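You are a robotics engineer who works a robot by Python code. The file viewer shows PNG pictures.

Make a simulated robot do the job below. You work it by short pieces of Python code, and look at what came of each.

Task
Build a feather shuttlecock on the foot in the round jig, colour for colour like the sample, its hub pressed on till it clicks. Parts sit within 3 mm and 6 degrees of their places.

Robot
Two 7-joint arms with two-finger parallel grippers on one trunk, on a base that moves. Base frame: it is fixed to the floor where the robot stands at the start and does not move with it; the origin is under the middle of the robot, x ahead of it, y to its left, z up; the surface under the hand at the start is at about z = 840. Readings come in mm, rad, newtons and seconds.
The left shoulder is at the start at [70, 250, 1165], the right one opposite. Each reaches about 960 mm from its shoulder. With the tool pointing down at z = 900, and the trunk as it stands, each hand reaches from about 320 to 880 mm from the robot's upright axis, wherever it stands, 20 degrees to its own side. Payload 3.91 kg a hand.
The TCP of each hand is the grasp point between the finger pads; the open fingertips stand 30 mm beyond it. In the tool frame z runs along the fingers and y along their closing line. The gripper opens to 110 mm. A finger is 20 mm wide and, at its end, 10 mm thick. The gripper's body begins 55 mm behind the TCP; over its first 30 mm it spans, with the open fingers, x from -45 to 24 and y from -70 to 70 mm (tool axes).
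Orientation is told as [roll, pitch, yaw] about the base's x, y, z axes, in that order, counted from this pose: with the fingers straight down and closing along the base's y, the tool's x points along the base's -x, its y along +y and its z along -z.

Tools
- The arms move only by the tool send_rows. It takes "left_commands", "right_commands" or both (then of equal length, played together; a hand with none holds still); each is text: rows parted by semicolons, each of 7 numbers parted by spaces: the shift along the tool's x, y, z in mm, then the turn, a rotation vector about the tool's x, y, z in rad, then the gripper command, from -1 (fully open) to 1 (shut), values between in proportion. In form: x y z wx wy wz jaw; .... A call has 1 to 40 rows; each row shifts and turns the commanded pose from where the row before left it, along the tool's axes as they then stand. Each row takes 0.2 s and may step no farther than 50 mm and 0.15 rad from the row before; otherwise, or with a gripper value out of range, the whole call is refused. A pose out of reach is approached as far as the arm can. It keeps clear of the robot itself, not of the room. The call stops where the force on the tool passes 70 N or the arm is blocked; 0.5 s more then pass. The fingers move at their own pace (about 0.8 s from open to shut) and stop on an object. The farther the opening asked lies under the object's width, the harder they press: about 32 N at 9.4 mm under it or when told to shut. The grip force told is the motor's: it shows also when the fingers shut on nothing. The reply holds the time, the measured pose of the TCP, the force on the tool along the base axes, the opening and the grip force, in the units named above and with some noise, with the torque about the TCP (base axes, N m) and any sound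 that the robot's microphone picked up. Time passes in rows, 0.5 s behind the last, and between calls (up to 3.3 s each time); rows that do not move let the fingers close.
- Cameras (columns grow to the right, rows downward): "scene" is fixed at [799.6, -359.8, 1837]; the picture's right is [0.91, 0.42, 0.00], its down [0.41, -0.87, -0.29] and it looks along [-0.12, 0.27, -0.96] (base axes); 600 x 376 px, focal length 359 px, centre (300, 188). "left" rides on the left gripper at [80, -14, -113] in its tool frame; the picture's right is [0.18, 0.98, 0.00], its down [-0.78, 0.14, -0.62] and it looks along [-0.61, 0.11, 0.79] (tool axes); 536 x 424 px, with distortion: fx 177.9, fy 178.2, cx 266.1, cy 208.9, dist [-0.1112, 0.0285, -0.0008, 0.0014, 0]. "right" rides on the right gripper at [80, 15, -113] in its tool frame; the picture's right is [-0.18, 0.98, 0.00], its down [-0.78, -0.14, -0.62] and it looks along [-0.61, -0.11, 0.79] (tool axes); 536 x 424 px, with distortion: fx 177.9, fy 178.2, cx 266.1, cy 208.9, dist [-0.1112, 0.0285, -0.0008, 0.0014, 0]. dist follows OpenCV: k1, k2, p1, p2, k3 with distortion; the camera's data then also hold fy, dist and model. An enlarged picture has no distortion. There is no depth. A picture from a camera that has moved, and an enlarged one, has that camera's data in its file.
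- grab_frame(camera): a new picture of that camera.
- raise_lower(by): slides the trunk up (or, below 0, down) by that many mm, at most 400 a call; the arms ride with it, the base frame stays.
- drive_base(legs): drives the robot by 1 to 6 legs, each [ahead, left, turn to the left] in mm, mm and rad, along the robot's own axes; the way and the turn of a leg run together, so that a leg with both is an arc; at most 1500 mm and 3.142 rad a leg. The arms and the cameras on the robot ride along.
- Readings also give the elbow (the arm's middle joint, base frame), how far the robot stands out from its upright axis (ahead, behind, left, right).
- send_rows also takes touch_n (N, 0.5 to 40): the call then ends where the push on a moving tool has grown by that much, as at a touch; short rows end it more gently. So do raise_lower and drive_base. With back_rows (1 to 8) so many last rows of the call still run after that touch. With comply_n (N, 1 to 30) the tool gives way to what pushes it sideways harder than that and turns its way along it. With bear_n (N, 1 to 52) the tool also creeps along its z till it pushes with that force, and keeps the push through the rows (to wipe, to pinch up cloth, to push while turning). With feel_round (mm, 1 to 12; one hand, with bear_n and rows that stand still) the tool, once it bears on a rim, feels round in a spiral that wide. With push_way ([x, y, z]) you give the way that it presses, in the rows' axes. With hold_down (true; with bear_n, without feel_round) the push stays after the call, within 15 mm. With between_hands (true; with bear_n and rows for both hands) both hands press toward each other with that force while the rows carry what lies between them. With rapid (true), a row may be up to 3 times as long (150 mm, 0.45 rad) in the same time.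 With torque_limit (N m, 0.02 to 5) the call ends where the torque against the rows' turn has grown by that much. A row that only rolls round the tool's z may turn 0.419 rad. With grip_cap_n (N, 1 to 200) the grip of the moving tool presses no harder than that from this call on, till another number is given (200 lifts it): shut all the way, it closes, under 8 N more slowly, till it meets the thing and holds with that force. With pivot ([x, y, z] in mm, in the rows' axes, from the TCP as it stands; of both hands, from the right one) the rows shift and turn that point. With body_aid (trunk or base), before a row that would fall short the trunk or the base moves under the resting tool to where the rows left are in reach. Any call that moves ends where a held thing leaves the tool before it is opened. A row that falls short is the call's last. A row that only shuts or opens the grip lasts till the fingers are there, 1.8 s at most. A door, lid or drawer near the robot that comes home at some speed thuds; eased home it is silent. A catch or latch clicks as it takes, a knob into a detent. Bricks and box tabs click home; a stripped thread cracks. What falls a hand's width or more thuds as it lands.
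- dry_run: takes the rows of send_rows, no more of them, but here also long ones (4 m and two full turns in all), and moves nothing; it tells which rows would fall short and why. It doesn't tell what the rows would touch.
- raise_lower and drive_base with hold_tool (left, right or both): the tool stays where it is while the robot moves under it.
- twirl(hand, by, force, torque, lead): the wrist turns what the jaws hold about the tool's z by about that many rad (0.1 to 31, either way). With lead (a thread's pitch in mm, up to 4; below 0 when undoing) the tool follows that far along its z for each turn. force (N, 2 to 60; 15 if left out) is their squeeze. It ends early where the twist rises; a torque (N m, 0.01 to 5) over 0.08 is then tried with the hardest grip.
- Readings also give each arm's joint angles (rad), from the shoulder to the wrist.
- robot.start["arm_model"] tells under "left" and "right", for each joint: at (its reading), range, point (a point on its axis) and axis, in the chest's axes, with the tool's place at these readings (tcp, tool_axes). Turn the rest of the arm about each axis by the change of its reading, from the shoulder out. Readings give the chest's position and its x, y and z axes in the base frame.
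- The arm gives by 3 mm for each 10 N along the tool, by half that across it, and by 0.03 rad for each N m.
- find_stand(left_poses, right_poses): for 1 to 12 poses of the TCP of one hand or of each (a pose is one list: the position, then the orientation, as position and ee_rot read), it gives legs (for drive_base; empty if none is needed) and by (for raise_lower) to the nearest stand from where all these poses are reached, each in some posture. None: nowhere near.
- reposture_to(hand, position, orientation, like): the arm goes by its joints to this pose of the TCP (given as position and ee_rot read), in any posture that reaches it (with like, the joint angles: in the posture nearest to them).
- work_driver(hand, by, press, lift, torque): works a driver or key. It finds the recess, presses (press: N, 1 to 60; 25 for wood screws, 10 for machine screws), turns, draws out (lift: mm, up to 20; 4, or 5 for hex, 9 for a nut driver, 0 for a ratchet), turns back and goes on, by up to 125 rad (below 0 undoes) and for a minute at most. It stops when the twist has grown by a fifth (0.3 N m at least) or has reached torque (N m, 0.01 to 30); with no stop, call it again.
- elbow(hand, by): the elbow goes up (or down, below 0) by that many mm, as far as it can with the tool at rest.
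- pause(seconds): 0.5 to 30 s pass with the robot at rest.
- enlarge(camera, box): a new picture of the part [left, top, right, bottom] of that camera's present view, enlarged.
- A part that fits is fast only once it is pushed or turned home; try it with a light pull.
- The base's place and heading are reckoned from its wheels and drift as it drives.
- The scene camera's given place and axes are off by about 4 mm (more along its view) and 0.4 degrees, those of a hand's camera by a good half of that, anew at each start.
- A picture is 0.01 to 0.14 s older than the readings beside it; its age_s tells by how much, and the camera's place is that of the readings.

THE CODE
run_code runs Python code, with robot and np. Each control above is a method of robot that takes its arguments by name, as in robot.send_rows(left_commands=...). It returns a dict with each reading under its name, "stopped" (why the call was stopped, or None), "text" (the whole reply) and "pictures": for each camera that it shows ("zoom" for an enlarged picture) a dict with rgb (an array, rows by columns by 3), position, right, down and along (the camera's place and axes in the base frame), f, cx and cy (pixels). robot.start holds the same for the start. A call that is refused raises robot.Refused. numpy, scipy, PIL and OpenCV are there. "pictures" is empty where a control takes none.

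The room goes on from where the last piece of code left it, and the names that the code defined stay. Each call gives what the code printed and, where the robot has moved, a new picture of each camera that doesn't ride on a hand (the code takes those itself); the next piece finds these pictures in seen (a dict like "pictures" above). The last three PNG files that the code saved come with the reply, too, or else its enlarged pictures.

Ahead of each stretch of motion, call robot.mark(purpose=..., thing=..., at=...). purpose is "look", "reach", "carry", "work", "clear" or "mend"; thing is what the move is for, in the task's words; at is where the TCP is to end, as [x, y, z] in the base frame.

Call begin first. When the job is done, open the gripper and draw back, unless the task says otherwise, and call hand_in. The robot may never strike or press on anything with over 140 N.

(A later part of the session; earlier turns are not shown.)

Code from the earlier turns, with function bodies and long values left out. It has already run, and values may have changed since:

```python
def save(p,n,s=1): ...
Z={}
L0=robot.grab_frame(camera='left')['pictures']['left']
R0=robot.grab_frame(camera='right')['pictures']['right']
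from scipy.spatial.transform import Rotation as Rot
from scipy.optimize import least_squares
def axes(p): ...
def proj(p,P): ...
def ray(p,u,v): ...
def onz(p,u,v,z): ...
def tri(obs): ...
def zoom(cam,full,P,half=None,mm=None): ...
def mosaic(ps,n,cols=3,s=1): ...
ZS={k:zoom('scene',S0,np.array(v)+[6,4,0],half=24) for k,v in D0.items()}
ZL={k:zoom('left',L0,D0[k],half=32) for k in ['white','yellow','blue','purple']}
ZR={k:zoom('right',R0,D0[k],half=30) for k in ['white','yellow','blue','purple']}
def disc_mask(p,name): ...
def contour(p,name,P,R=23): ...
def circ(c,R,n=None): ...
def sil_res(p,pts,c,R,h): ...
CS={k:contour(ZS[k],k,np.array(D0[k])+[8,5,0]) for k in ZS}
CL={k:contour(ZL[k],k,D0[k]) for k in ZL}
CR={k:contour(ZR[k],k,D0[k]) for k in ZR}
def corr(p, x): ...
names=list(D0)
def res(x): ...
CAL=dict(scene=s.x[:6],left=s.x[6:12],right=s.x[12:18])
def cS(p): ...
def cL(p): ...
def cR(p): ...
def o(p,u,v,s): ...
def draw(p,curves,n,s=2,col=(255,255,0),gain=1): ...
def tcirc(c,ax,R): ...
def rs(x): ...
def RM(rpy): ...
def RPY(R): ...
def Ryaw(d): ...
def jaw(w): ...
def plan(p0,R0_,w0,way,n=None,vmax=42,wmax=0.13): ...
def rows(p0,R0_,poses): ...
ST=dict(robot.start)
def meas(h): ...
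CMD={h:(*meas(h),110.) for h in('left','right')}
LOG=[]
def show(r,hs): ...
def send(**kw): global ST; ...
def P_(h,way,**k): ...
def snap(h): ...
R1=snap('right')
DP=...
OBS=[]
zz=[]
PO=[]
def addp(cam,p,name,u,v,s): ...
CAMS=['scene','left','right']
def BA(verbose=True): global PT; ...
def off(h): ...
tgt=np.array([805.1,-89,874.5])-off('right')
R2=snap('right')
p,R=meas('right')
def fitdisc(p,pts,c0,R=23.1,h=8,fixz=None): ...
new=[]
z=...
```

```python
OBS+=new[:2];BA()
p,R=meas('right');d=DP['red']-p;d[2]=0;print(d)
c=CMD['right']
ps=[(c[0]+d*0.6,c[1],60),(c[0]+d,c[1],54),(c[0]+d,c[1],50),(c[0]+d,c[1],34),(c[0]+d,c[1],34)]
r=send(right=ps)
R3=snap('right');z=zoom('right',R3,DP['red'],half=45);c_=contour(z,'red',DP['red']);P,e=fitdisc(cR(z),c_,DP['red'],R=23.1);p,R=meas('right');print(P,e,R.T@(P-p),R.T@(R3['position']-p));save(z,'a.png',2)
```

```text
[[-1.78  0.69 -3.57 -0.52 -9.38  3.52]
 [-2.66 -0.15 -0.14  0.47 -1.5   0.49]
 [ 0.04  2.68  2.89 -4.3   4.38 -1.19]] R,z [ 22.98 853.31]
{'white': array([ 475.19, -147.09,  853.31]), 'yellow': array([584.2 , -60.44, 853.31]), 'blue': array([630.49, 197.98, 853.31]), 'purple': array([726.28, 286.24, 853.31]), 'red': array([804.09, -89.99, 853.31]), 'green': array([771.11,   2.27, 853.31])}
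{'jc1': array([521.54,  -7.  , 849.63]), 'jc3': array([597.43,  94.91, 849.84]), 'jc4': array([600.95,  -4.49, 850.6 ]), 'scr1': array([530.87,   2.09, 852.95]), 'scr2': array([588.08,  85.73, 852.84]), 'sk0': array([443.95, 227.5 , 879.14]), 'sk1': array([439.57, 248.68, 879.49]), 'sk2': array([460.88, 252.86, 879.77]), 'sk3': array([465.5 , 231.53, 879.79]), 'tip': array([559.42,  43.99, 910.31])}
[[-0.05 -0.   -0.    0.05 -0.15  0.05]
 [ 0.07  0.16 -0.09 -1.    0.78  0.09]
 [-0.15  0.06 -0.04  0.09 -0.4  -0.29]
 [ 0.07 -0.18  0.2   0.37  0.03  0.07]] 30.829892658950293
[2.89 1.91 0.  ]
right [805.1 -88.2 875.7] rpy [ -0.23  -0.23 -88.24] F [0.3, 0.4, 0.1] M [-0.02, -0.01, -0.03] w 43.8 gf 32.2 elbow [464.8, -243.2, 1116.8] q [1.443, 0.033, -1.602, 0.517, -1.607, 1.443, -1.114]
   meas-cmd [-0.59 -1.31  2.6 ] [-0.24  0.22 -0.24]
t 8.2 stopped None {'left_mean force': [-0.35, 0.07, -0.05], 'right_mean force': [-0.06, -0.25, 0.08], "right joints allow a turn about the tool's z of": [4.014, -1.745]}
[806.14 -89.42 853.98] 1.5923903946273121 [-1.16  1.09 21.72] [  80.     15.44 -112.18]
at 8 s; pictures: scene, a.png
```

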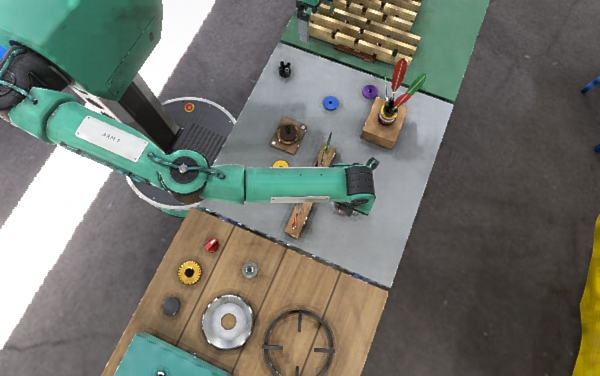

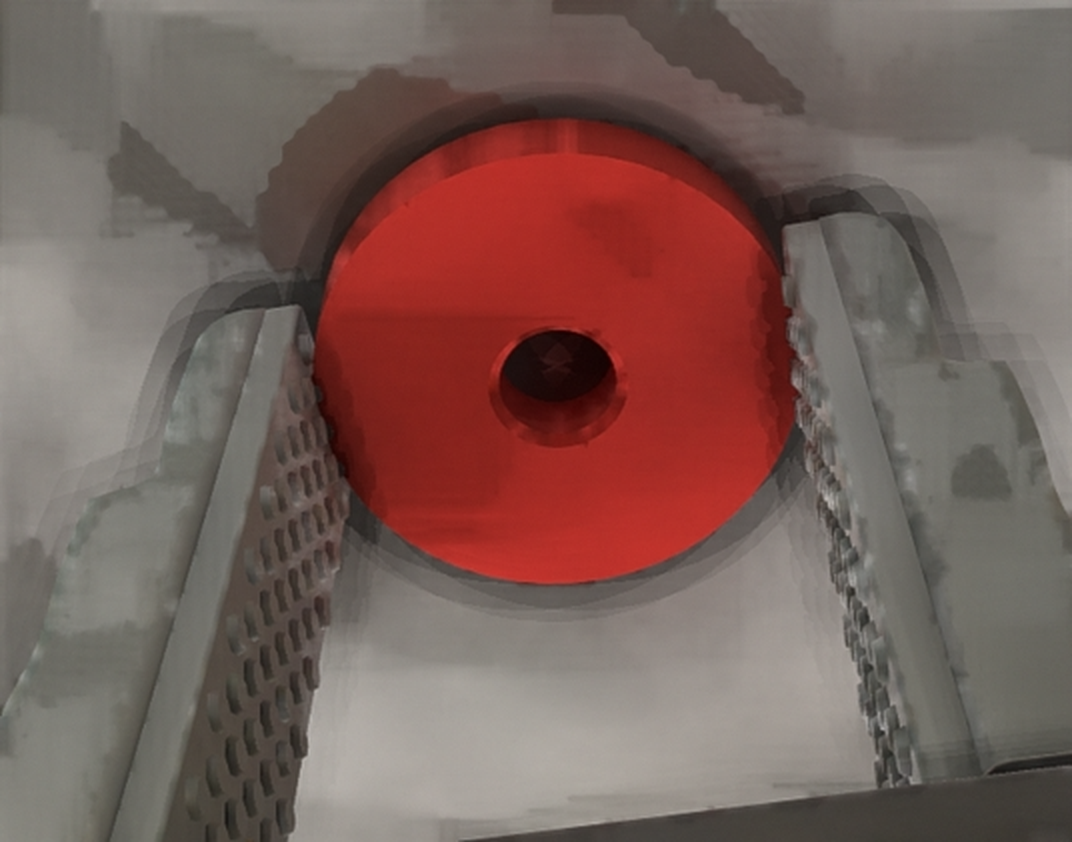

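```python
zg=zoom('right',R3,DP['green'],half=62);cg=contour(zg,'green',DP['green'])
NOM=dict(right=np.array([80,15,-113.]),left=np.array([80,-14,-113.]))
def viaTCP(z,tcp,h='right'):
    q=dict(z);q['position']=tcp[0]+tcp[1]@NOM[h];return q
for nm,z,c,full in(('R1',OBS[-3][1],OBS[-3][3],R1),('R2',new[1][1],new[1][3],R2),('R3',zg,cg,R3)):
    print(nm,'cam place',fitdisc(z,c,DP['green'],R=23),'tcp',fitdisc(viaTCP(z,full['tcp']),c,DP['green'],R=23), z['position'],full['position'],z['age_s'])
    print(np.degrees(Rot.from_matrix((full['tcp'][1].T@axes(full))@(R1['tcp'][1].T@axes(R1)).T).as_rotvec()))
for i in range(3):
    g=robot.grab_frame(camera='right')['pictures']['right'];print(g['position'],g['along'],g['age_s'])
for i in range(2):
    g=robot.grab_frame(camera='left')['pictures']['left'];print(g['position'],g['along'],g['age_s'],L0['position'],ST['left_position'])
print(r['text'])
```

```text
R1 cam place (array([771.17,   7.56, 852.37]), np.float64(0.668142215474217)) tcp (array([771.94,   7.21, 850.77]), np.float64(0.6681422169436044)) [ 818.1   -8.3 1101. ] [ 818.1   -8.3 1101. ] 0.018
[0. 0. 0.]
R2 cam place (array([771.22,   6.95, 854.06]), np.float64(0.5929403946375965)) tcp (array([772.03,   6.5 , 852.02]), np.float64(0.592940395388804)) [812.8 -10.8 989.6] [812.8 -10.8 989.6] 0.045
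[ 0.03  0.11 -0.04]
R3 cam place (array([772.46,   8.03, 852.13]), np.float64(1.237365117645676)) tcp (array([772.03,   8.02, 852.95]), np.float64(1.237365117817309)) [818.5  -7.3 987.5] [818.5  -7.3 987.5] 0.024
[-0.04  0.04 -0.01]
[818.5  -7.3 987.5] [-0.09 -0.61 -0.79] 0.024
[818.5  -7.3 987.5] [-0.09 -0.61 -0.79] 0.024
[818.5  -7.3 987.5] [-0.09 -0.61 -0.79] 0.024
[ 474.3  212.5 1271.4] [ 0.6   0.11 -0.79] 0.036 [ 475.   213.  1272.3] [554.0, 226.4, 1157.7]
[ 474.3  212.5 1271.4] [ 0.6   0.11 -0.79] 0.036 [ 475.   213.  1272.3] [554.0, 226.4, 1157.7]
clock: 8.2
left_position: [554.0, 226.4, 1157.7]
left_ee_rot: [-0.002, 0.002, 0.0]
left_wrist_force: [0.7, -0.1, 0.2]
left_mean force: [-0.35, 0.07, -0.05]
left_moment: [0.01, 0.03, -0.01]
left_grip_width: 109.9
left_grip_force: 0.1
left_joint angles: [1.62, 0.754, -1.145, 1.792, -1.426, 2.007, -2.063]
left_elbow: [372.9, 511.8, 1191.6]
right_position: [805.1, -88.2, 875.7]
right_ee_rot: [-0.004, -0.004, -1.54]
right_wrist_force: [0.3, 0.4, 0.1]
right_mean force: [-0.06, -0.25, 0.08]
right_moment: [-0.02, -0.01, -0.03]
right_grip_width: 43.8
right_grip_force: 32.2
right_joint angles: [1.443, 0.033, -1.602, 0.517, -1.607, 1.443, -1.114]
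right_elbow: [464.8, -243.2, 1116.8]
right joints allow a turn about the tool's z of: [4.014, -1.745]
trunk travel left (down, up): [-600.0, 340.0]
robot x, y, heading: [4.1, -1.3, -0.002]
stands out: [862.0, 290.0, 595.0, 314.0]
chest position: [4.9, 0.3, 1166.3]
chest axes: [[1.0, 0.0, -0.0048], [0.0, 1.0, -0.001], [0.0048, 0.001, 1.0]]
at 8 s; pictures: 055_zoom.png
```

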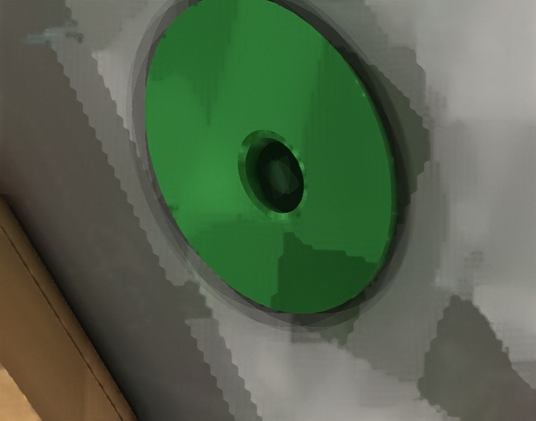

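```python
robot.mark(purpose='carry',thing='red disc',at=[559,45,897])
c=CMD['right'];p0=c[0]
hov=np.array([559,45,1005.])
ps=P_('right',[([p0[0]-2,p0[1],990],Ryaw(-88),34),([785,-80,1062],Ryaw(-86),34),([700,-35,1080],Ryaw(-62),34),([610,20,1066],Ryaw(-36),34),(hov,Ryaw(-20),34)])
print(np.array([q[0] for q in ps]));print(robot.dry_run(right_commands=rows(c[0],c[1],ps))['text'])
r=send(right=ps)
R4=snap('right');save(R4,'a.png',2)
z4=zoom('right',R4,[559,45,900],half=60);save(z4,'b.png',2)
```

```text
[[ 805.68  -86.89  882.56]
 [ 805.49  -86.89  910.72]
 [ 804.8   -86.89  951.51]
 [ 803.62  -86.89  991.77]
 [ 795.71  -84.16 1038.59]
 [ 781.71  -78.61 1064.13]
 [ 759.51  -67.67 1072.48]
 [ 731.01  -52.34 1077.87]
 [ 702.69  -36.52 1079.98]
 [ 677.24  -21.35 1079.04]
 [ 651.88   -5.22 1075.85]
 [ 626.94   10.33 1070.67]
 [ 602.81   23.82 1062.56]
 [ 579.54   35.54 1037.4 ]
 [ 564.09   42.74 1013.35]
 [ 559.     45.   1005.  ]]
every row is in reach
right [ 558.7   44.6 1006.2] rpy [  0.29   0.   -20.  ] F [0.1, 0.5, 0.1] M [-0.02, 0.0, 0.04] w 42.7 gf 29.2 elbow [465.2, -319.0, 1179.1] q [1.595, 0.218, -1.522, 1.6, -1.55, 1.62, -1.408]
   meas-cmd [-0.3 -0.4  1.2] [ 0.27 -0.1   0.  ]
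t 12.4 stopped None {"right joints allow a turn about the tool's z of": [4.363, -1.571]}
at 12 s; pictures: scene, a.png, b.png
```

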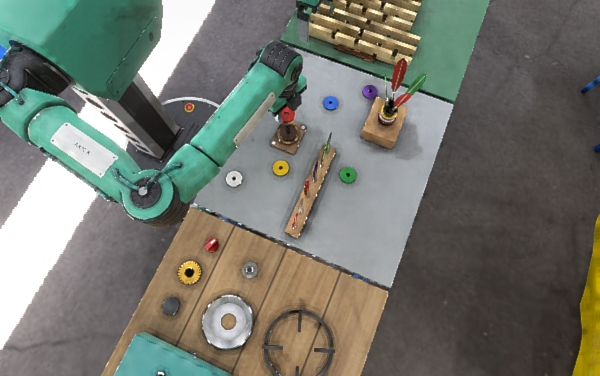

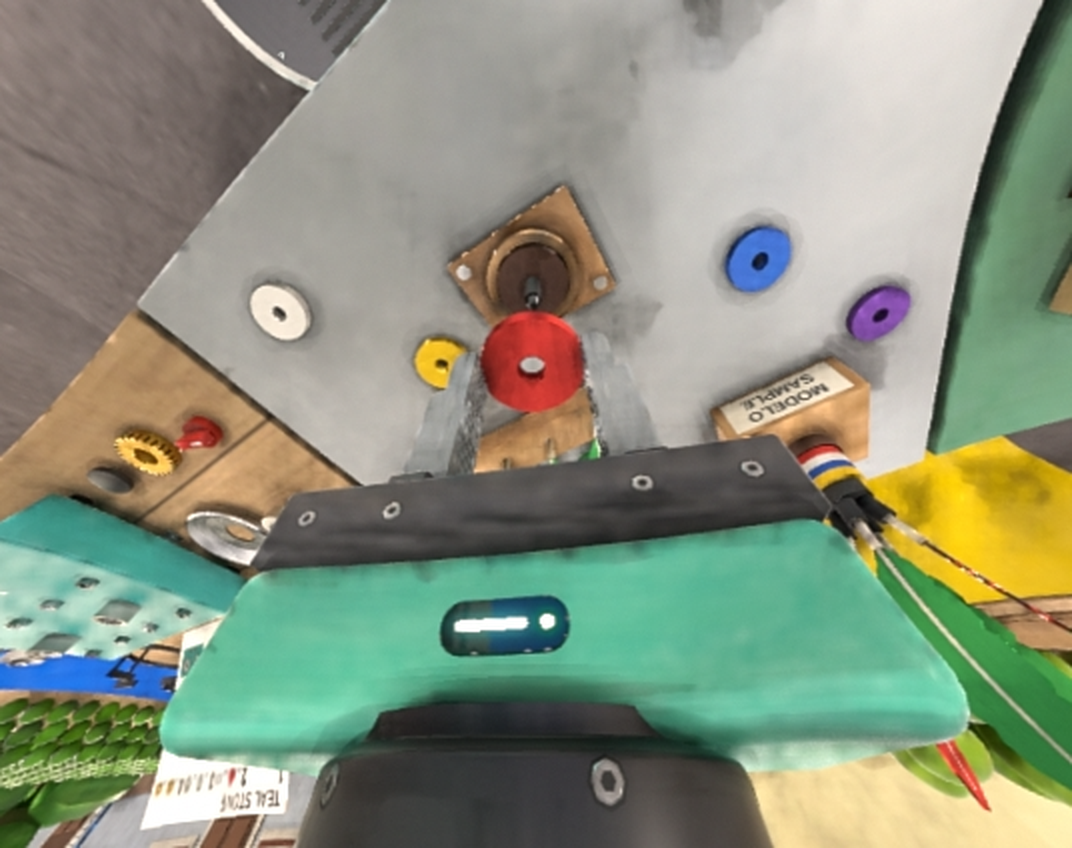

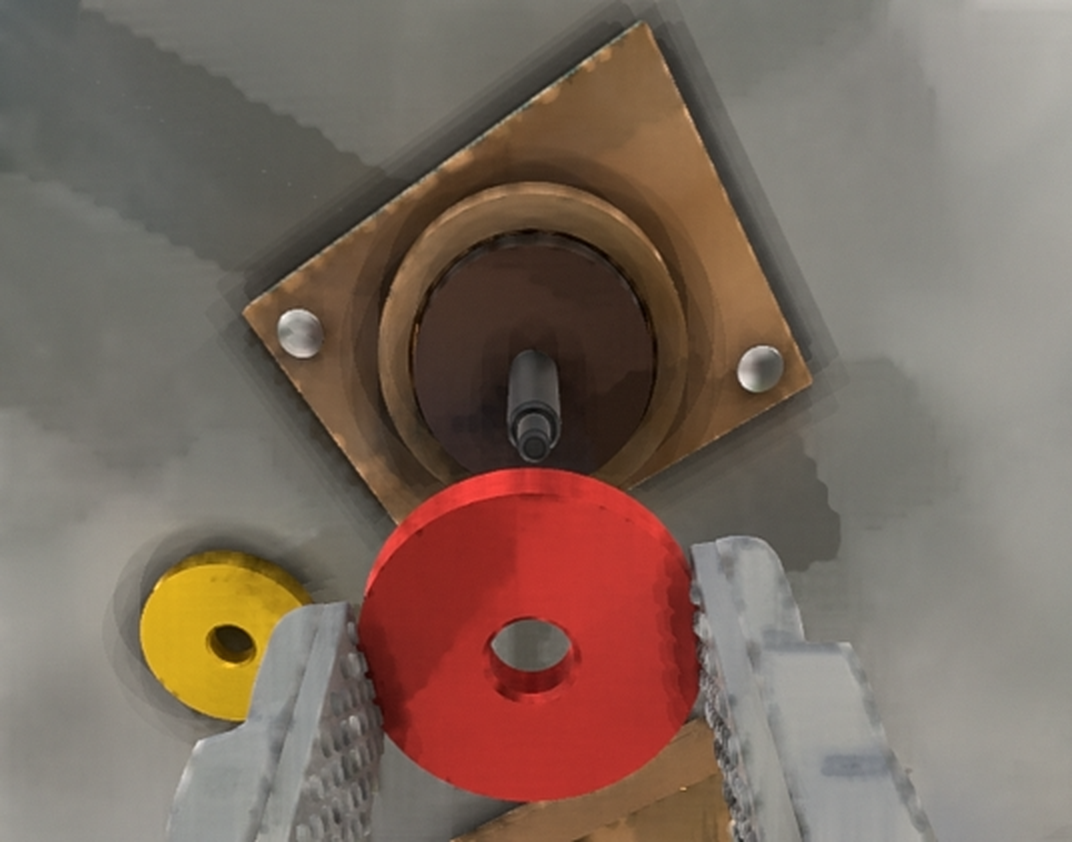

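```python
L0['tcp']=(np.array(robot.start['left_position']),RM(robot.start['left_ee_rot']));R0['tcp']=(np.array(robot.start['right_position']),RM(robot.start['right_ee_rot']))
KEY={}
def key(p): return tuple(np.round(p['position'],1))
def reg(full,h): KEY[key(full)]=0.8*(full['tcp'][0]+full['tcp'][1]@NOM[h])+0.2*np.array(full['position'])
reg(L0,'left')
for f_ in(R0,R1,R2,R3,R4): reg(f_,'right')
_snap=snap
def snap(h):
    p=_snap(h);reg(p,h);return p
def corr(p,x):
    A=axes(p);q=dict(p);pos=np.array(p['position'])
    if not p.get('done'): pos=KEY.get(key(p),pos)
    q['position']=pos+A@x[:3];q['done']=True
    B=A@Rot.from_rotvec(x[3:6]).as_matrix();q['right'],q['down'],q['along']=B.T
    return q
for n,uv in(('tip',(534,446)),('scr1',(300,333)),('scr2',(760,368)),('jc1',(243,312)),('jc3',(812,382))): addp('right',z4,n,*uv,2)
for k in('white','blue','purple'):
    z=zoom('right',R4,DP[k],half=32);OBS.append(('right',z,k,contour(z,k,DP[k])))
import inspect
src=None
def BA(verbose=True):
    global PT
    pn=sorted({q[2] for q in PO})
    P0=[tri([(corr(q[1],CAL[q[0]]),*q[3]) for q in PO if q[2]==n])[0] for n in pn]
    pics={}
    for q in OBS+PO:
        if q[0]!='scene': pics.setdefault(key(q[1]),len(pics))
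    nd=len(names);npn=len(pn)
    def cam(q,x):
        c=corr(q[1],x[6*CAMS.index(q[0]):][:6])
        if q[0]!='scene': c=corr(c,x[20+2*nd+3*npn+6*pics[key(q[1])]:][:6])
        return c
    def res(x):
        R,z=x[18:20];r=[]
        for q in OBS:
            i=names.index(q[2]);r.append(sil_res(cam(q,x),q[3],[x[20+2*i],x[21+2*i],z],R,8 if q[2]!='white' else 0)/(4 if q[2]!='white' else 16))
        for q in PO:
            P=x[20+2*nd+3*pn.index(q[2]):][:3];r.append((proj(cam(q,x),P)[0]-q[3])/1.0)
        r+=[x[:3]/[3,3,5],x[3:6]/0.005,x[6:9]/1.7,x[9:12]/0.003,x[12:15]/1.7,x[15:18]/0.003]
        r.append((x[20+2*nd+3*npn:].reshape(-1,6)/[.45,.45,.45,.0015,.0015,.0015]).ravel())
        return np.concatenate(r)
    x0=np.concatenate([CAL['scene'],CAL['left'],CAL['right'],[23,850],np.ravel([DP[k][:2] for k in names]),np.ravel(P0),np.zeros(6*len(pics))])
    s=least_squares(res,x0,x_scale='jac',loss='soft_l1',f_scale=2,max_nfev=30);x=s.x
    for i,c in enumerate(CAMS): CAL[c]=x[6*i:6*i+6]
    for i,k in enumerate(names): DP[k]=np.array([x[20+2*i],x[21+2*i],x[19]])
    PT={n:x[20+2*nd+3*i:][:3] for i,n in enumerate(pn)}
    global EP,RDISC
    RDISC=x[18];EP={k:x[20+2*nd+3*npn+6*i:][:6] for k,i in pics.items()}
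    if verbose:
        print(np.round(x[:18].reshape(3,6)*[1,1,1,1e3,1e3,1e3],2),'R,z',x[18:20]);print(DP);print(PT);print(np.round(x[20+2*nd+3*npn:].reshape(-1,6)*[1,1,1,1e3,1e3,1e3],2),s.cost)
BA()
def cc(h,p):
    q=corr(p,CAL[h])
    if h!='scene' and key(p) in EP: q=corr(q,EP[key(p)])
    return q
p,R=meas('right');g0=p+R@[0,0,23]
zh=zoom('right',R4,g0,half=42);ch=contour(zh,'red',g0);P,e=fitdisc(cc('right',zh),ch,g0,R=RDISC);print('held',P,e,R.T@(P-p))
S1=robot.grab_frame(camera='scene')['pictures']['scene'];zs=zoom('scene',S1,g0+[6,4,-20],half=24)
L1=snap('left');zl=zoom('left',L1,g0+[0,0,-30],half=40)
a=draw(cS(zs),[circ(P,23),circ(P,5),circ(P-[0,0,8],23),circ(PT['tip'],3)],'a.png');b=draw(cL(zl),[circ(P,23),circ(P,5),circ(P-[0,0,8],23),circ(PT['tip'],3)],'b.png');draw(cc('right',zh),[circ(P,23),circ(P,5),circ(P-[0,0,8],23),circ(PT['tip'],3)],'c.png')
```

```text
[[-2.33  0.59 -4.1  -0.32 -8.74  3.81]
 [-0.08  0.54 -0.18  0.33 -0.92  1.03]
 [-0.53  1.37  2.55 -3.44  3.33 -1.19]] R,z [ 23.03 850.78]
{'white': array([ 474.25, -146.1 ,  850.78]), 'yellow': array([583.59, -59.26, 850.78]), 'blue': array([630.14, 199.99, 850.78]), 'purple': array([726.36, 288.56, 850.78]), 'red': array([804.14, -88.95, 850.78]), 'green': array([771.12,   3.55, 850.78])}
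{'jc1': array([520.72,  -5.66, 847.08]), 'jc3': array([597.02,  96.51, 847.58]), 'jc4': array([600.41,  -3.15, 848.06]), 'scr1': array([530.08,   3.45, 850.4 ]), 'scr2': array([587.53,  87.4 , 850.32]), 'sk0': array([442.97, 229.65, 876.71]), 'sk1': array([438.58, 250.91, 877.05]), 'sk2': array([459.97, 255.1 , 877.33]), 'sk3': array([464.58, 233.69, 877.36]), 'tip': array([558.75,  45.46, 908.  ])}
[[-0.01  0.04 -0.01  0.08 -0.23  0.26]
 [ 0.15  0.37 -0.07 -2.31  1.22  0.36]
 [-0.1   0.08  0.05  0.11 -0.31 -0.31]
 [ 0.02 -0.24  0.23  0.67 -0.14  0.05]
 [-0.1  -0.09 -0.05  0.32  0.05 -0.39]] 33.14127345350283
held [558.59  44.58 984.2 ] 2.8096282940527817 [ 0.1  -0.17 22.  ]
at 12 s; pictures: a.png, b.png, c.png
```

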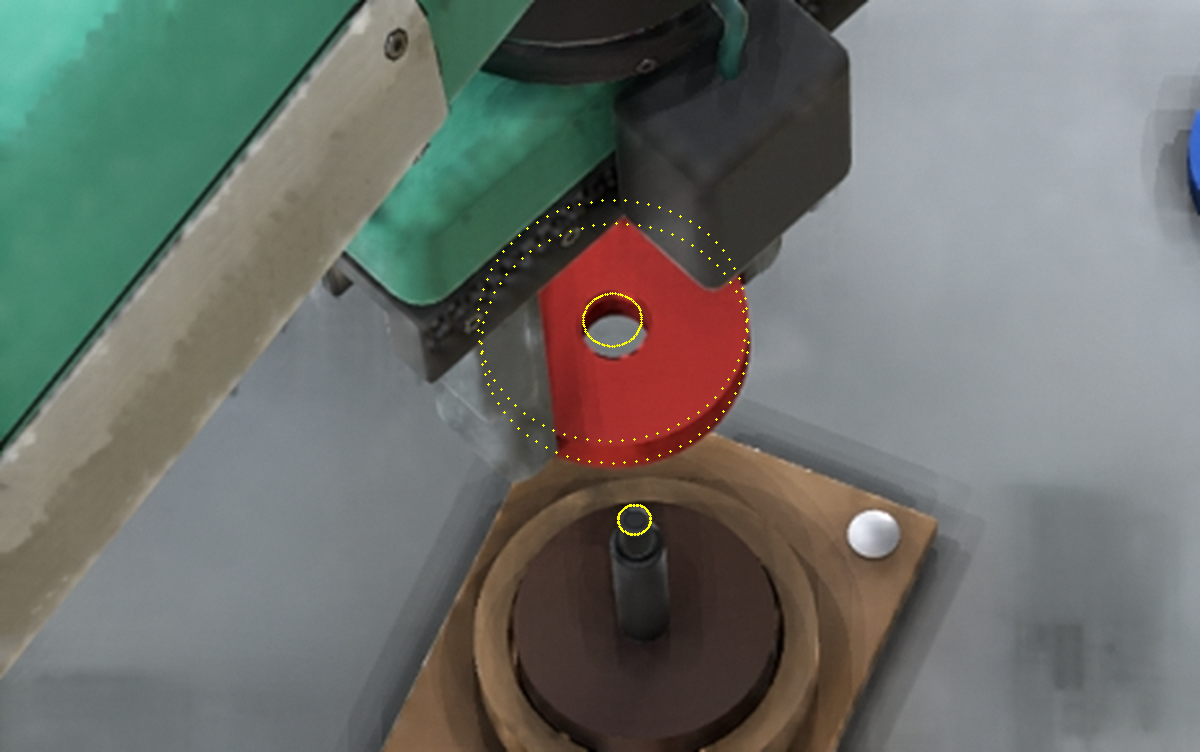

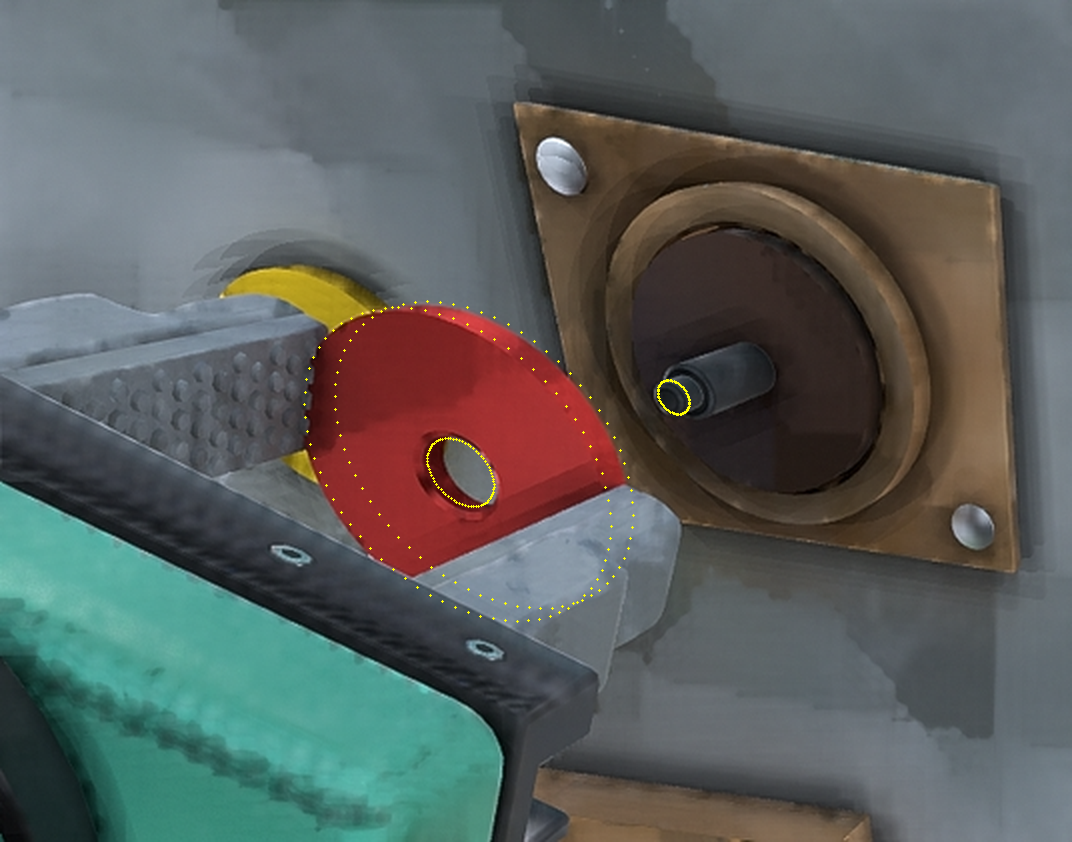

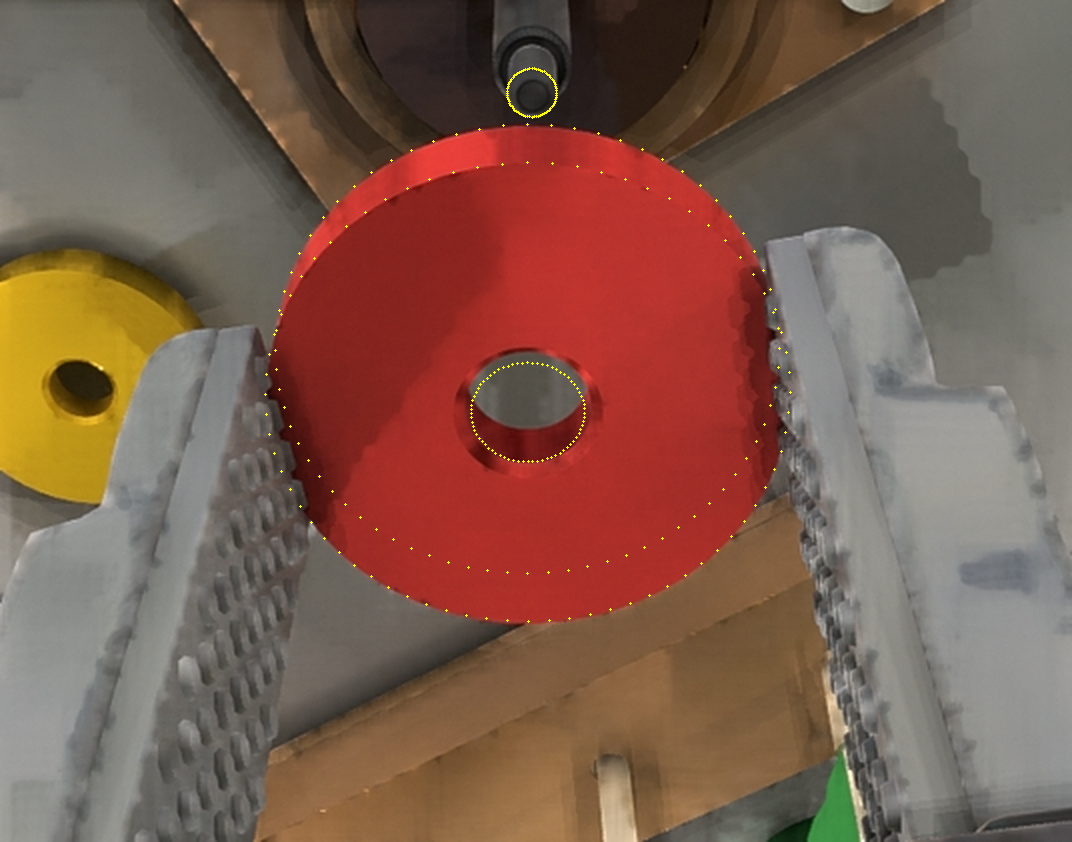

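```python
POST=PT['tip'].copy()
HELD=np.array([0,-0.2,22.6])
def held_world(h,v=None):
    p,R=meas(h);return p+R@(HELD if v is None else v)
d=POST-held_world('right');print(d)
c=CMD['right'];r=send(right=P_('right',[([c[0][0]+d[0],c[0][1]+d[1],943],c[1],34)],vmax=28))
print('err',POST-held_world('right'))
def hole_check(h,g0,name):
    F=snap(h);zh=zoom(h,F,g0,half=62)
    cur=[circ(g0,23),circ(g0,6.4),circ([*POST[:2],865.5],25),circ(POST,3)]
    a=draw(cc(h,zh),cur,None,1.5)
    S=robot.grab_frame(camera='scene')['pictures']['scene'];zs=zoom('scene',S,g0+[6,4,-10],half=22)
    b=draw(cS(zs),cur,None,1.5)
    mosaic([a,b],name,2);return F
R5=hole_check('right',held_world('right'),'a.png')
```

```text
[  0.08   0.94 -75.6 ]
right [558.7  45.  945.6] rpy [  0.     0.11 -20.  ] F [0.2, 0.3, 0.0] M [0.02, 0.0, -0.01] w 42.7 gf 29.6 elbow [463.5, -317.7, 1151.3] q [1.546, 0.215, -1.602, 1.599, -1.6, 1.532, -1.407]
   meas-cmd [-0.38 -0.94  2.6 ] [0.04 0.11 0.  ]
t 13.8 stopped None {"right joints allow a turn about the tool's z of": [4.363, -1.571]}
err [  0.16   0.63 -15.  ]
at 14 s; pictures: scene, a.png
```

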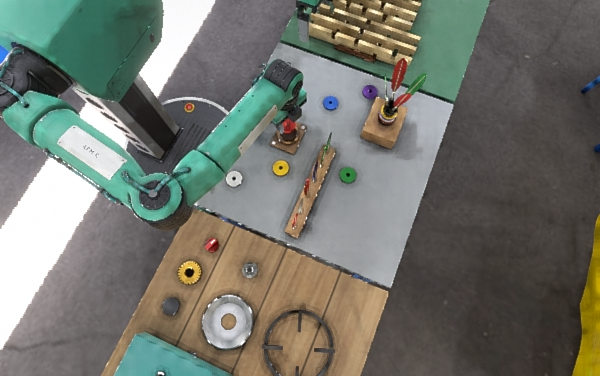

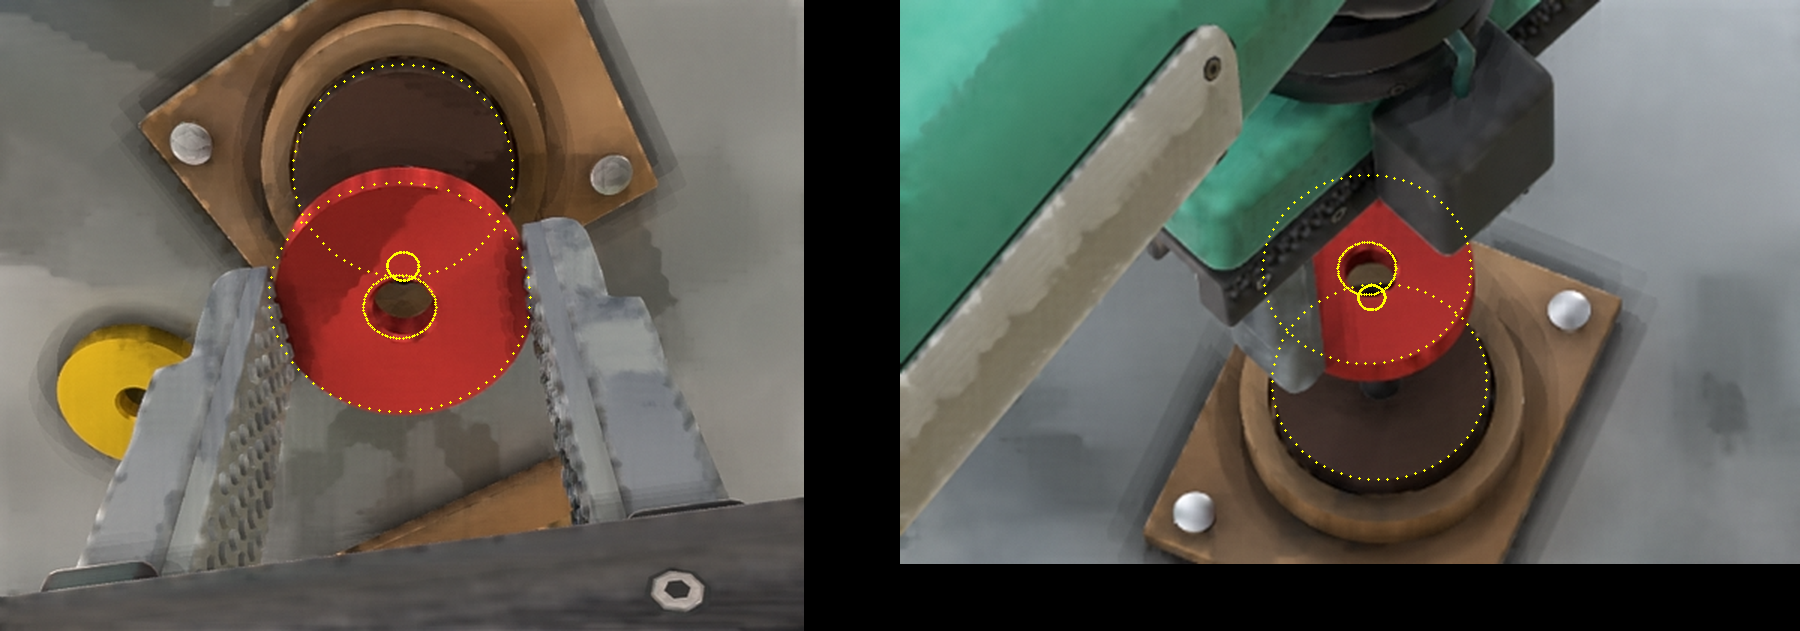

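```python
def line(h,d,n,w=None,first=None):
    c=CMD[h];d=np.array(d,float);f=np.zeros(3) if first is None else np.array(first,float)
    return [(c[0]+f+d*(i+1)/n,c[1],c[2] if w is None else w) for i in range(n)]
def touch(h,ps,**kw):
    o_=off(h);r=send(**{h:ps},**kw)
    if r['stopped']: CMD[h]=(meas(h)[0]-o_,CMD[h][1],CMD[h][2])
    return r
r=touch('right',line('right',[0,0,-53],11,first=[0.2,0.4,0]),touch_n=5)
print(r['text'][:400]);R6=hole_check('right',held_world('right'),'a.png');print(held_world('right'))
```

```text
right [558.8  46.1 898.9] rpy [  0.     0.17 -20.  ] F [-0.7, 0.3, 0.5] M [0.01, 0.05, -0.04] w 42.7 gf 29.1 elbow [463.9, -314.0, 1128.6] q [1.484, 0.209, -1.646, 1.574, -1.658, 1.477, -1.419]
   meas-cmd [-0.48 -0.24  8.9 ] [0.06 0.16 0.  ]
t 16.7 stopped stopped in row 11 (right hand): the force on the tool changed by as much as was asked; the commanded pose now lies on the row's line, as far along as the tool got {"right joints allow a turn about the tool's z of": [4.538, -1.571], 'stopped in row 11 (right hand)': "the force on the tool changed by as much as was asked; the commanded pose now lies on the row's line, as far along as the tool got"}
clock: 16.7
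left_position: [553.9, 226.5, 1157.6]
left_ee_rot: [-0.002, 0.002, 0.0]
left_wrist_force: [-0.5, 0.5, -0.3]
left_moment: [0.0, 0.0, 0.03]
left_grip_width: 109.9
left_grip_force: 0.0
left_joint angles: [1.628, 0.75, -1.141, 1.784, -1.421, 2.016, -2.065]
left_elbow: [374.0, 507.8, 1190.1]
right_position: [558.8, 46.1, 898.9]
right_ee_rot: [0.0, 0.003, -0.349]
right_wrist_force: [-0.7, 0.
[558.67  45.94 876.3 ]
at 17 s; pictures: scene, a.png
```

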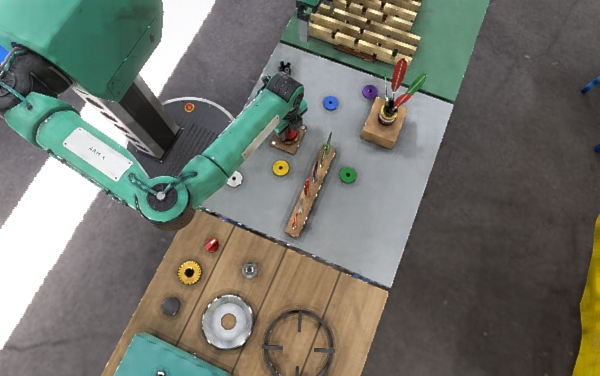

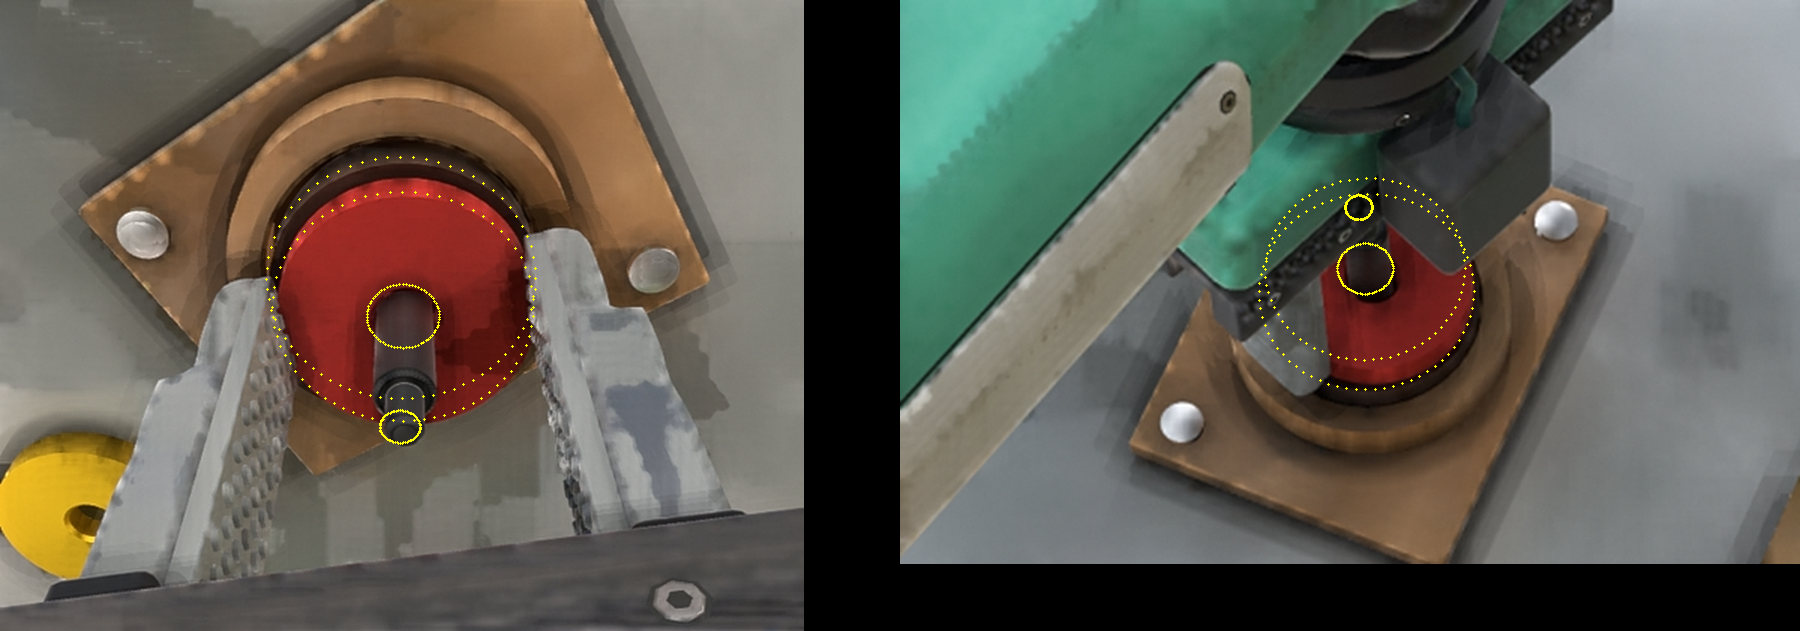

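```python
robot.mark(purpose='clear',thing='red disc',at=[559,46,960])
c=CMD['right'];r=send(right=[(c[0],c[1],54),(c[0],c[1],64)])
robot.mark(purpose='reach',thing='white disc',at=[474,-146,875])
OFF=np.array([-0.4,-0.6,2.0])
g=np.array([*DP['white'][:2],874.5])-OFF
c=CMD['right']
ps=P_('right',[(c[0]+[0,0,42],c[1],64),([545,15,968],c[1],66),([485,-122,945],c[1],66),(g+[0,0,28],c[1],66),(g,c[1],66)],vmax=34)
print(np.array([q[0] for q in ps]))
r=send(right=ps)
R7=snap('right');z=zoom('right',R7,DP['white'],half=50);draw(cc('right',z),[circ(DP['white'],23),circ(DP['white'],6.4)],'a.png',1.5)
S=robot.grab_frame(camera='scene')['pictures']['scene'];save(zoom('scene',S,POST+[6,4,-20],half=22),'b.png',1.5)
```

```text
right [558.6  45.6 899. ] rpy [ -0.17   0.23 -20.  ] F [0.1, 1.0, -0.1] M [-0.02, 0.0, 0.01] w 63.8 gf 0.0 elbow [464.0, -314.4, 1126.5] q [1.484, 0.209, -1.646, 1.576, -1.658, 1.478, -1.419]
   meas-cmd [-0.58 -1.44  2.7 ] [-0.08  0.27  0.  ]
t 17.9 stopped None {'left_mean force': [0.18, -0.04, -0.25], 'right_mean force': [-0.17, 0.3, 0.3], "right joints allow a turn about the tool's z of": [4.538, -1.571]}
[[ 559.18   47.04  904.75]
 [ 559.18   47.04  927.55]
 [ 555.14   37.93  955.28]
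 [ 542.73    9.85  967.95]
 [ 529.72  -19.79  966.39]
 [ 515.29  -52.78  962.67]
 [ 501.22  -84.98  956.91]
 [ 489.29 -112.22  949.2 ]
 [ 480.31 -132.66  934.55]
 [ 474.66 -145.46  901.92]
 [ 474.65 -145.5   880.16]
 [ 474.65 -145.5   872.5 ]]
right [ 473.  -148.1  874.7] rpy [ -0.06   0.17 -20.  ] F [0.7, 0.6, 0.4] M [0.01, -0.02, 0.01] w 66.2 gf 0.0 elbow [374.7, -505.4, 1120.8] q [1.422, 0.733, -1.679, 2.082, -1.772, 1.445, -1.424]
   meas-cmd [-1.65 -2.6   2.2 ] [0.   0.18 0.  ]
t 21.2 stopped None {"right joints allow a turn about the tool's z of": [4.538, -1.571]}
at 21 s; pictures: scene, a.png, b.png
```

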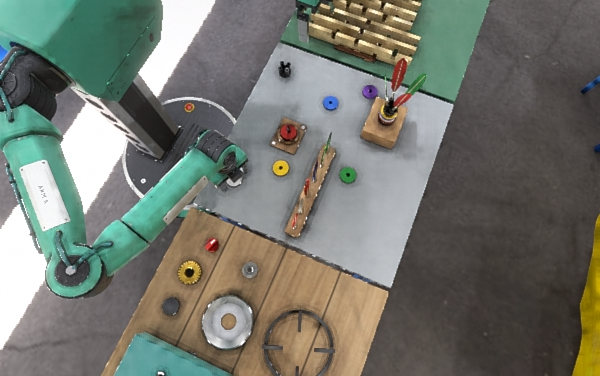

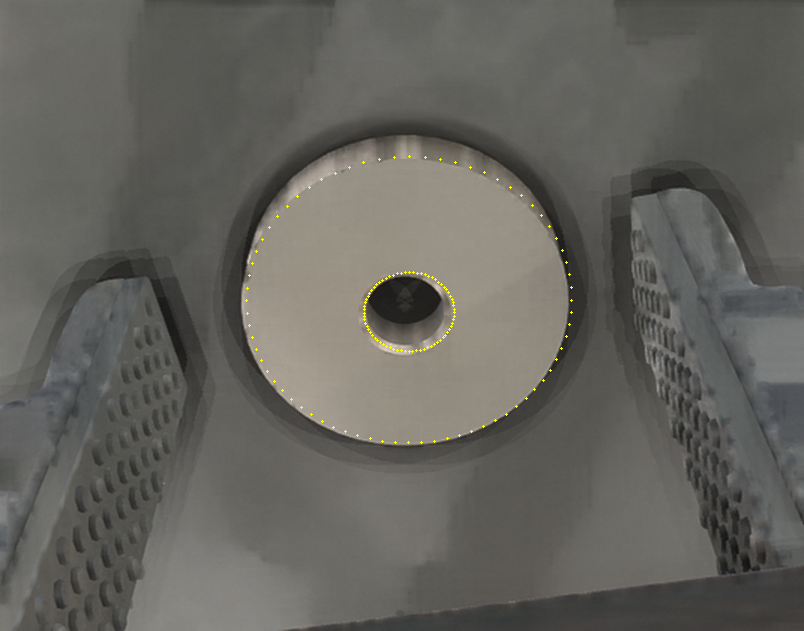

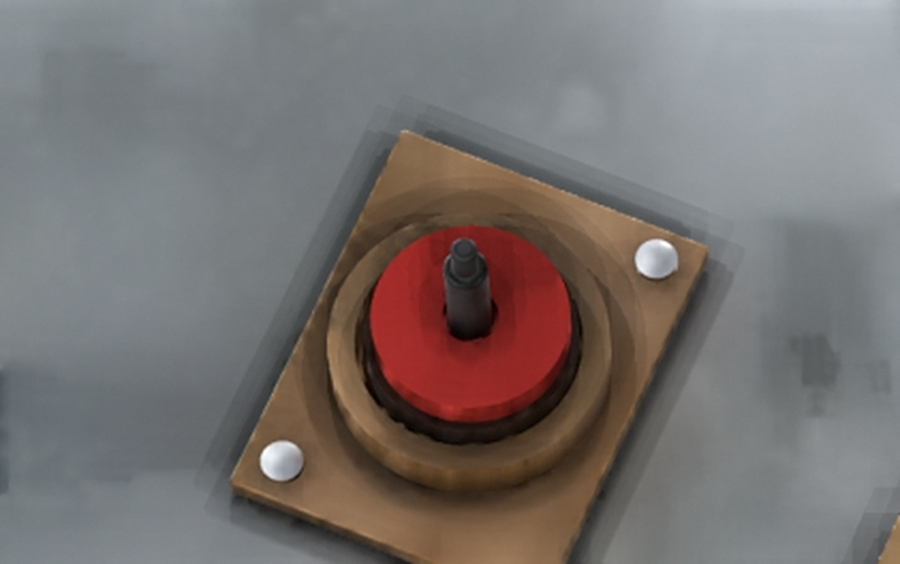

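```python
def close_on(h,d,w0=66):
    c=CMD[h];d=np.array([d[0],d[1],0.])
    return send(**{h:[(c[0]+d*0.7,c[1],58),(c[0]+d,c[1],50),(c[0]+d,c[1],34),(c[0]+d,c[1],34)]})
r=close_on('right',[1.0,1.2])
assert 40<r['right_grip_width']<47
robot.mark(purpose='carry',thing='white disc',at=[559,45,905])
c=CMD['right'];g=np.array([*POST[:2],946])-np.array([-0.4,-0.8,2.0])
ps=P_('right',[(c[0]+[2,4,35],c[1],34),([510,-70,955],c[1],34),(g+[-8,-18,12],c[1],34),(g,c[1],34)],vmax=32)
print(np.array([q[0] for q in ps]))
r=send(right=ps)
print('err',POST-held_world('right'))
R8=hole_check('right',held_world('right'),'a.png')
```

```text
right [ 476.2 -146.8  873.1] rpy [ -0.06   0.23 -20.  ] F [0.2, 0.2, -0.5] M [0.01, 0.02, 0.0] w 45.1 gf 32.0 elbow [377.9, -499.7, 1116.6] q [1.422, 0.728, -1.679, 2.075, -1.77, 1.445, -1.426]
   meas-cmd [ 0.55 -2.5   0.6 ] [0.02 0.23 0.  ]
t 22.3 stopped None {'left_mean force': [0.11, -0.1, -0.18], 'right_mean force': [0.09, 0.32, 0.24], "right joints allow a turn about the tool's z of": [4.538, -1.571]}
[[ 475.77 -144.06  880.82]
 [ 477.17 -141.27  903.17]
 [ 483.67 -127.6   927.17]
 [ 496.92  -98.98  946.94]
 [ 510.65  -68.52  955.03]
 [ 523.25  -38.82  955.54]
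 [ 536.19   -7.37  955.86]
 [ 548.71   22.62  956.  ]
 [ 556.62   40.63  949.03]
 [ 559.15   46.26  944.  ]]
right [558.8  44.9 944.9] rpy [  0.    -0.06 -19.88] F [-0.7, 0.1, -0.2] M [0.0, -0.03, -0.03] w 45.1 gf 32.0 elbow [464.6, -317.8, 1148.9] q [1.541, 0.216, -1.59, 1.597, -1.606, 1.545, -1.41]
   meas-cmd [-0.35 -1.36  0.9 ] [-0.02 -0.05  0.12]
t 24.7 stopped None {"right joints allow a turn about the tool's z of": [4.363, -1.571]}
err [ -0.01   0.76 -14.3 ]
at 25 s; pictures: scene, a.png
```

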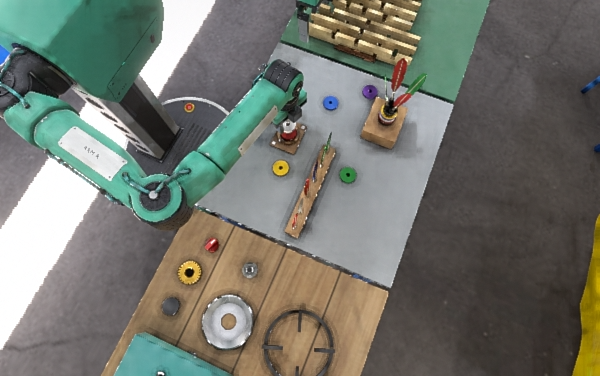

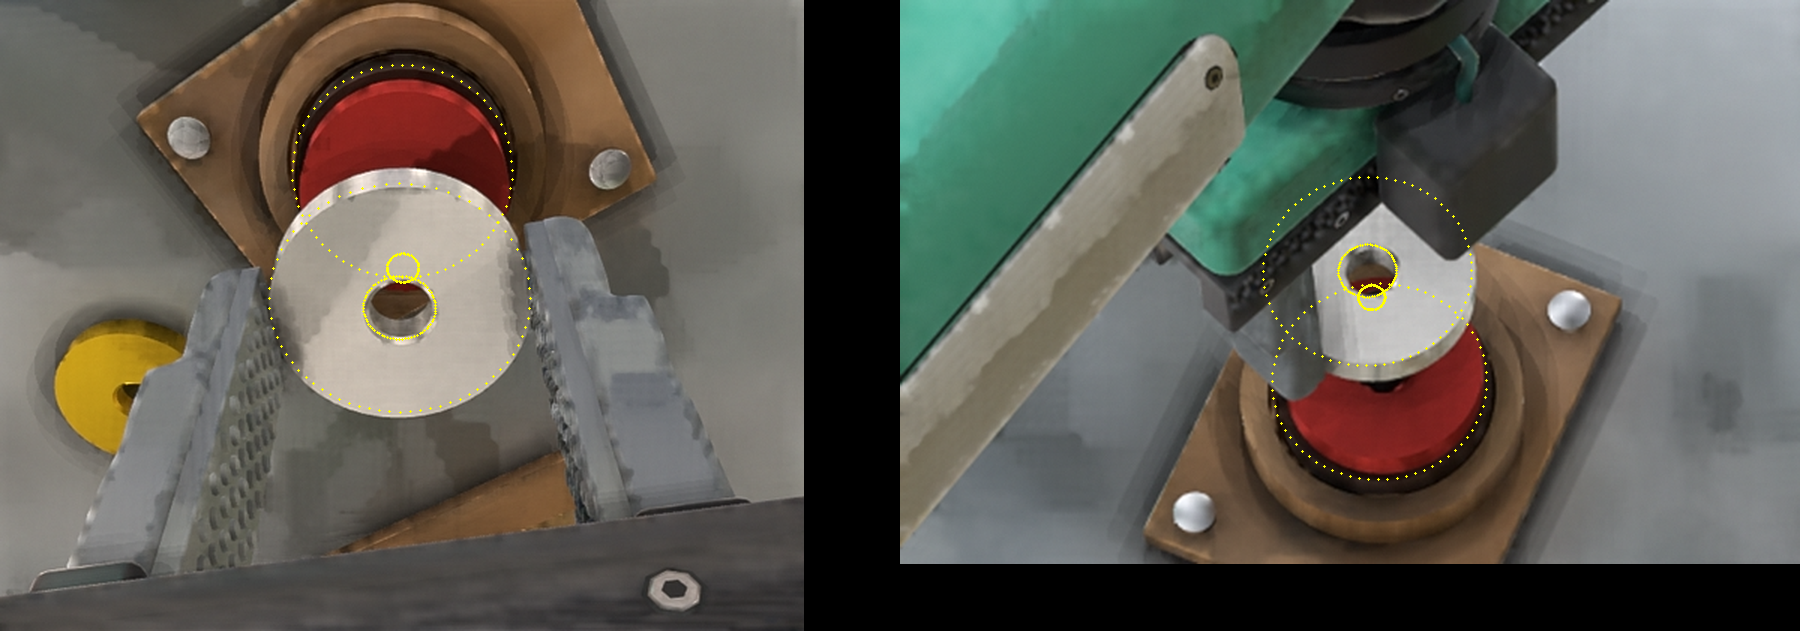

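```python
r=touch('right',line('right',[0,0,-45],9,first=[0,0.4,0]),touch_n=4)
R9=hole_check('right',held_world('right'),'a.png');print(held_world('right'))
```

```text
right [559.3  46.1 926.8] rpy [  0.    -0.06 -19.88] F [-0.4, 0.7, 0.9] M [0.0, 0.0, -0.01] w 45.1 gf 31.8 elbow [466.8, -314.5, 1138.0] q [1.517, 0.211, -1.607, 1.59, -1.63, 1.524, -1.412]
   meas-cmd [ 0.15 -0.56 27.8 ] [-0.02 -0.05  0.12]
t 26.3 stopped stopped in row 6 (right hand): the force on the tool changed by as much as was asked; the commanded pose now lies on the row's line, as far along as the tool got {"right joints allow a turn about the tool's z of": [4.363, -1.571], 'stopped in row 6 (right hand)': "the force on the tool changed by as much as was asked; the commanded pose now lies on the row's line, as far along as the tool got"}
[559.25  45.9  904.2 ]
at 26 s; pictures: scene, a.png
```

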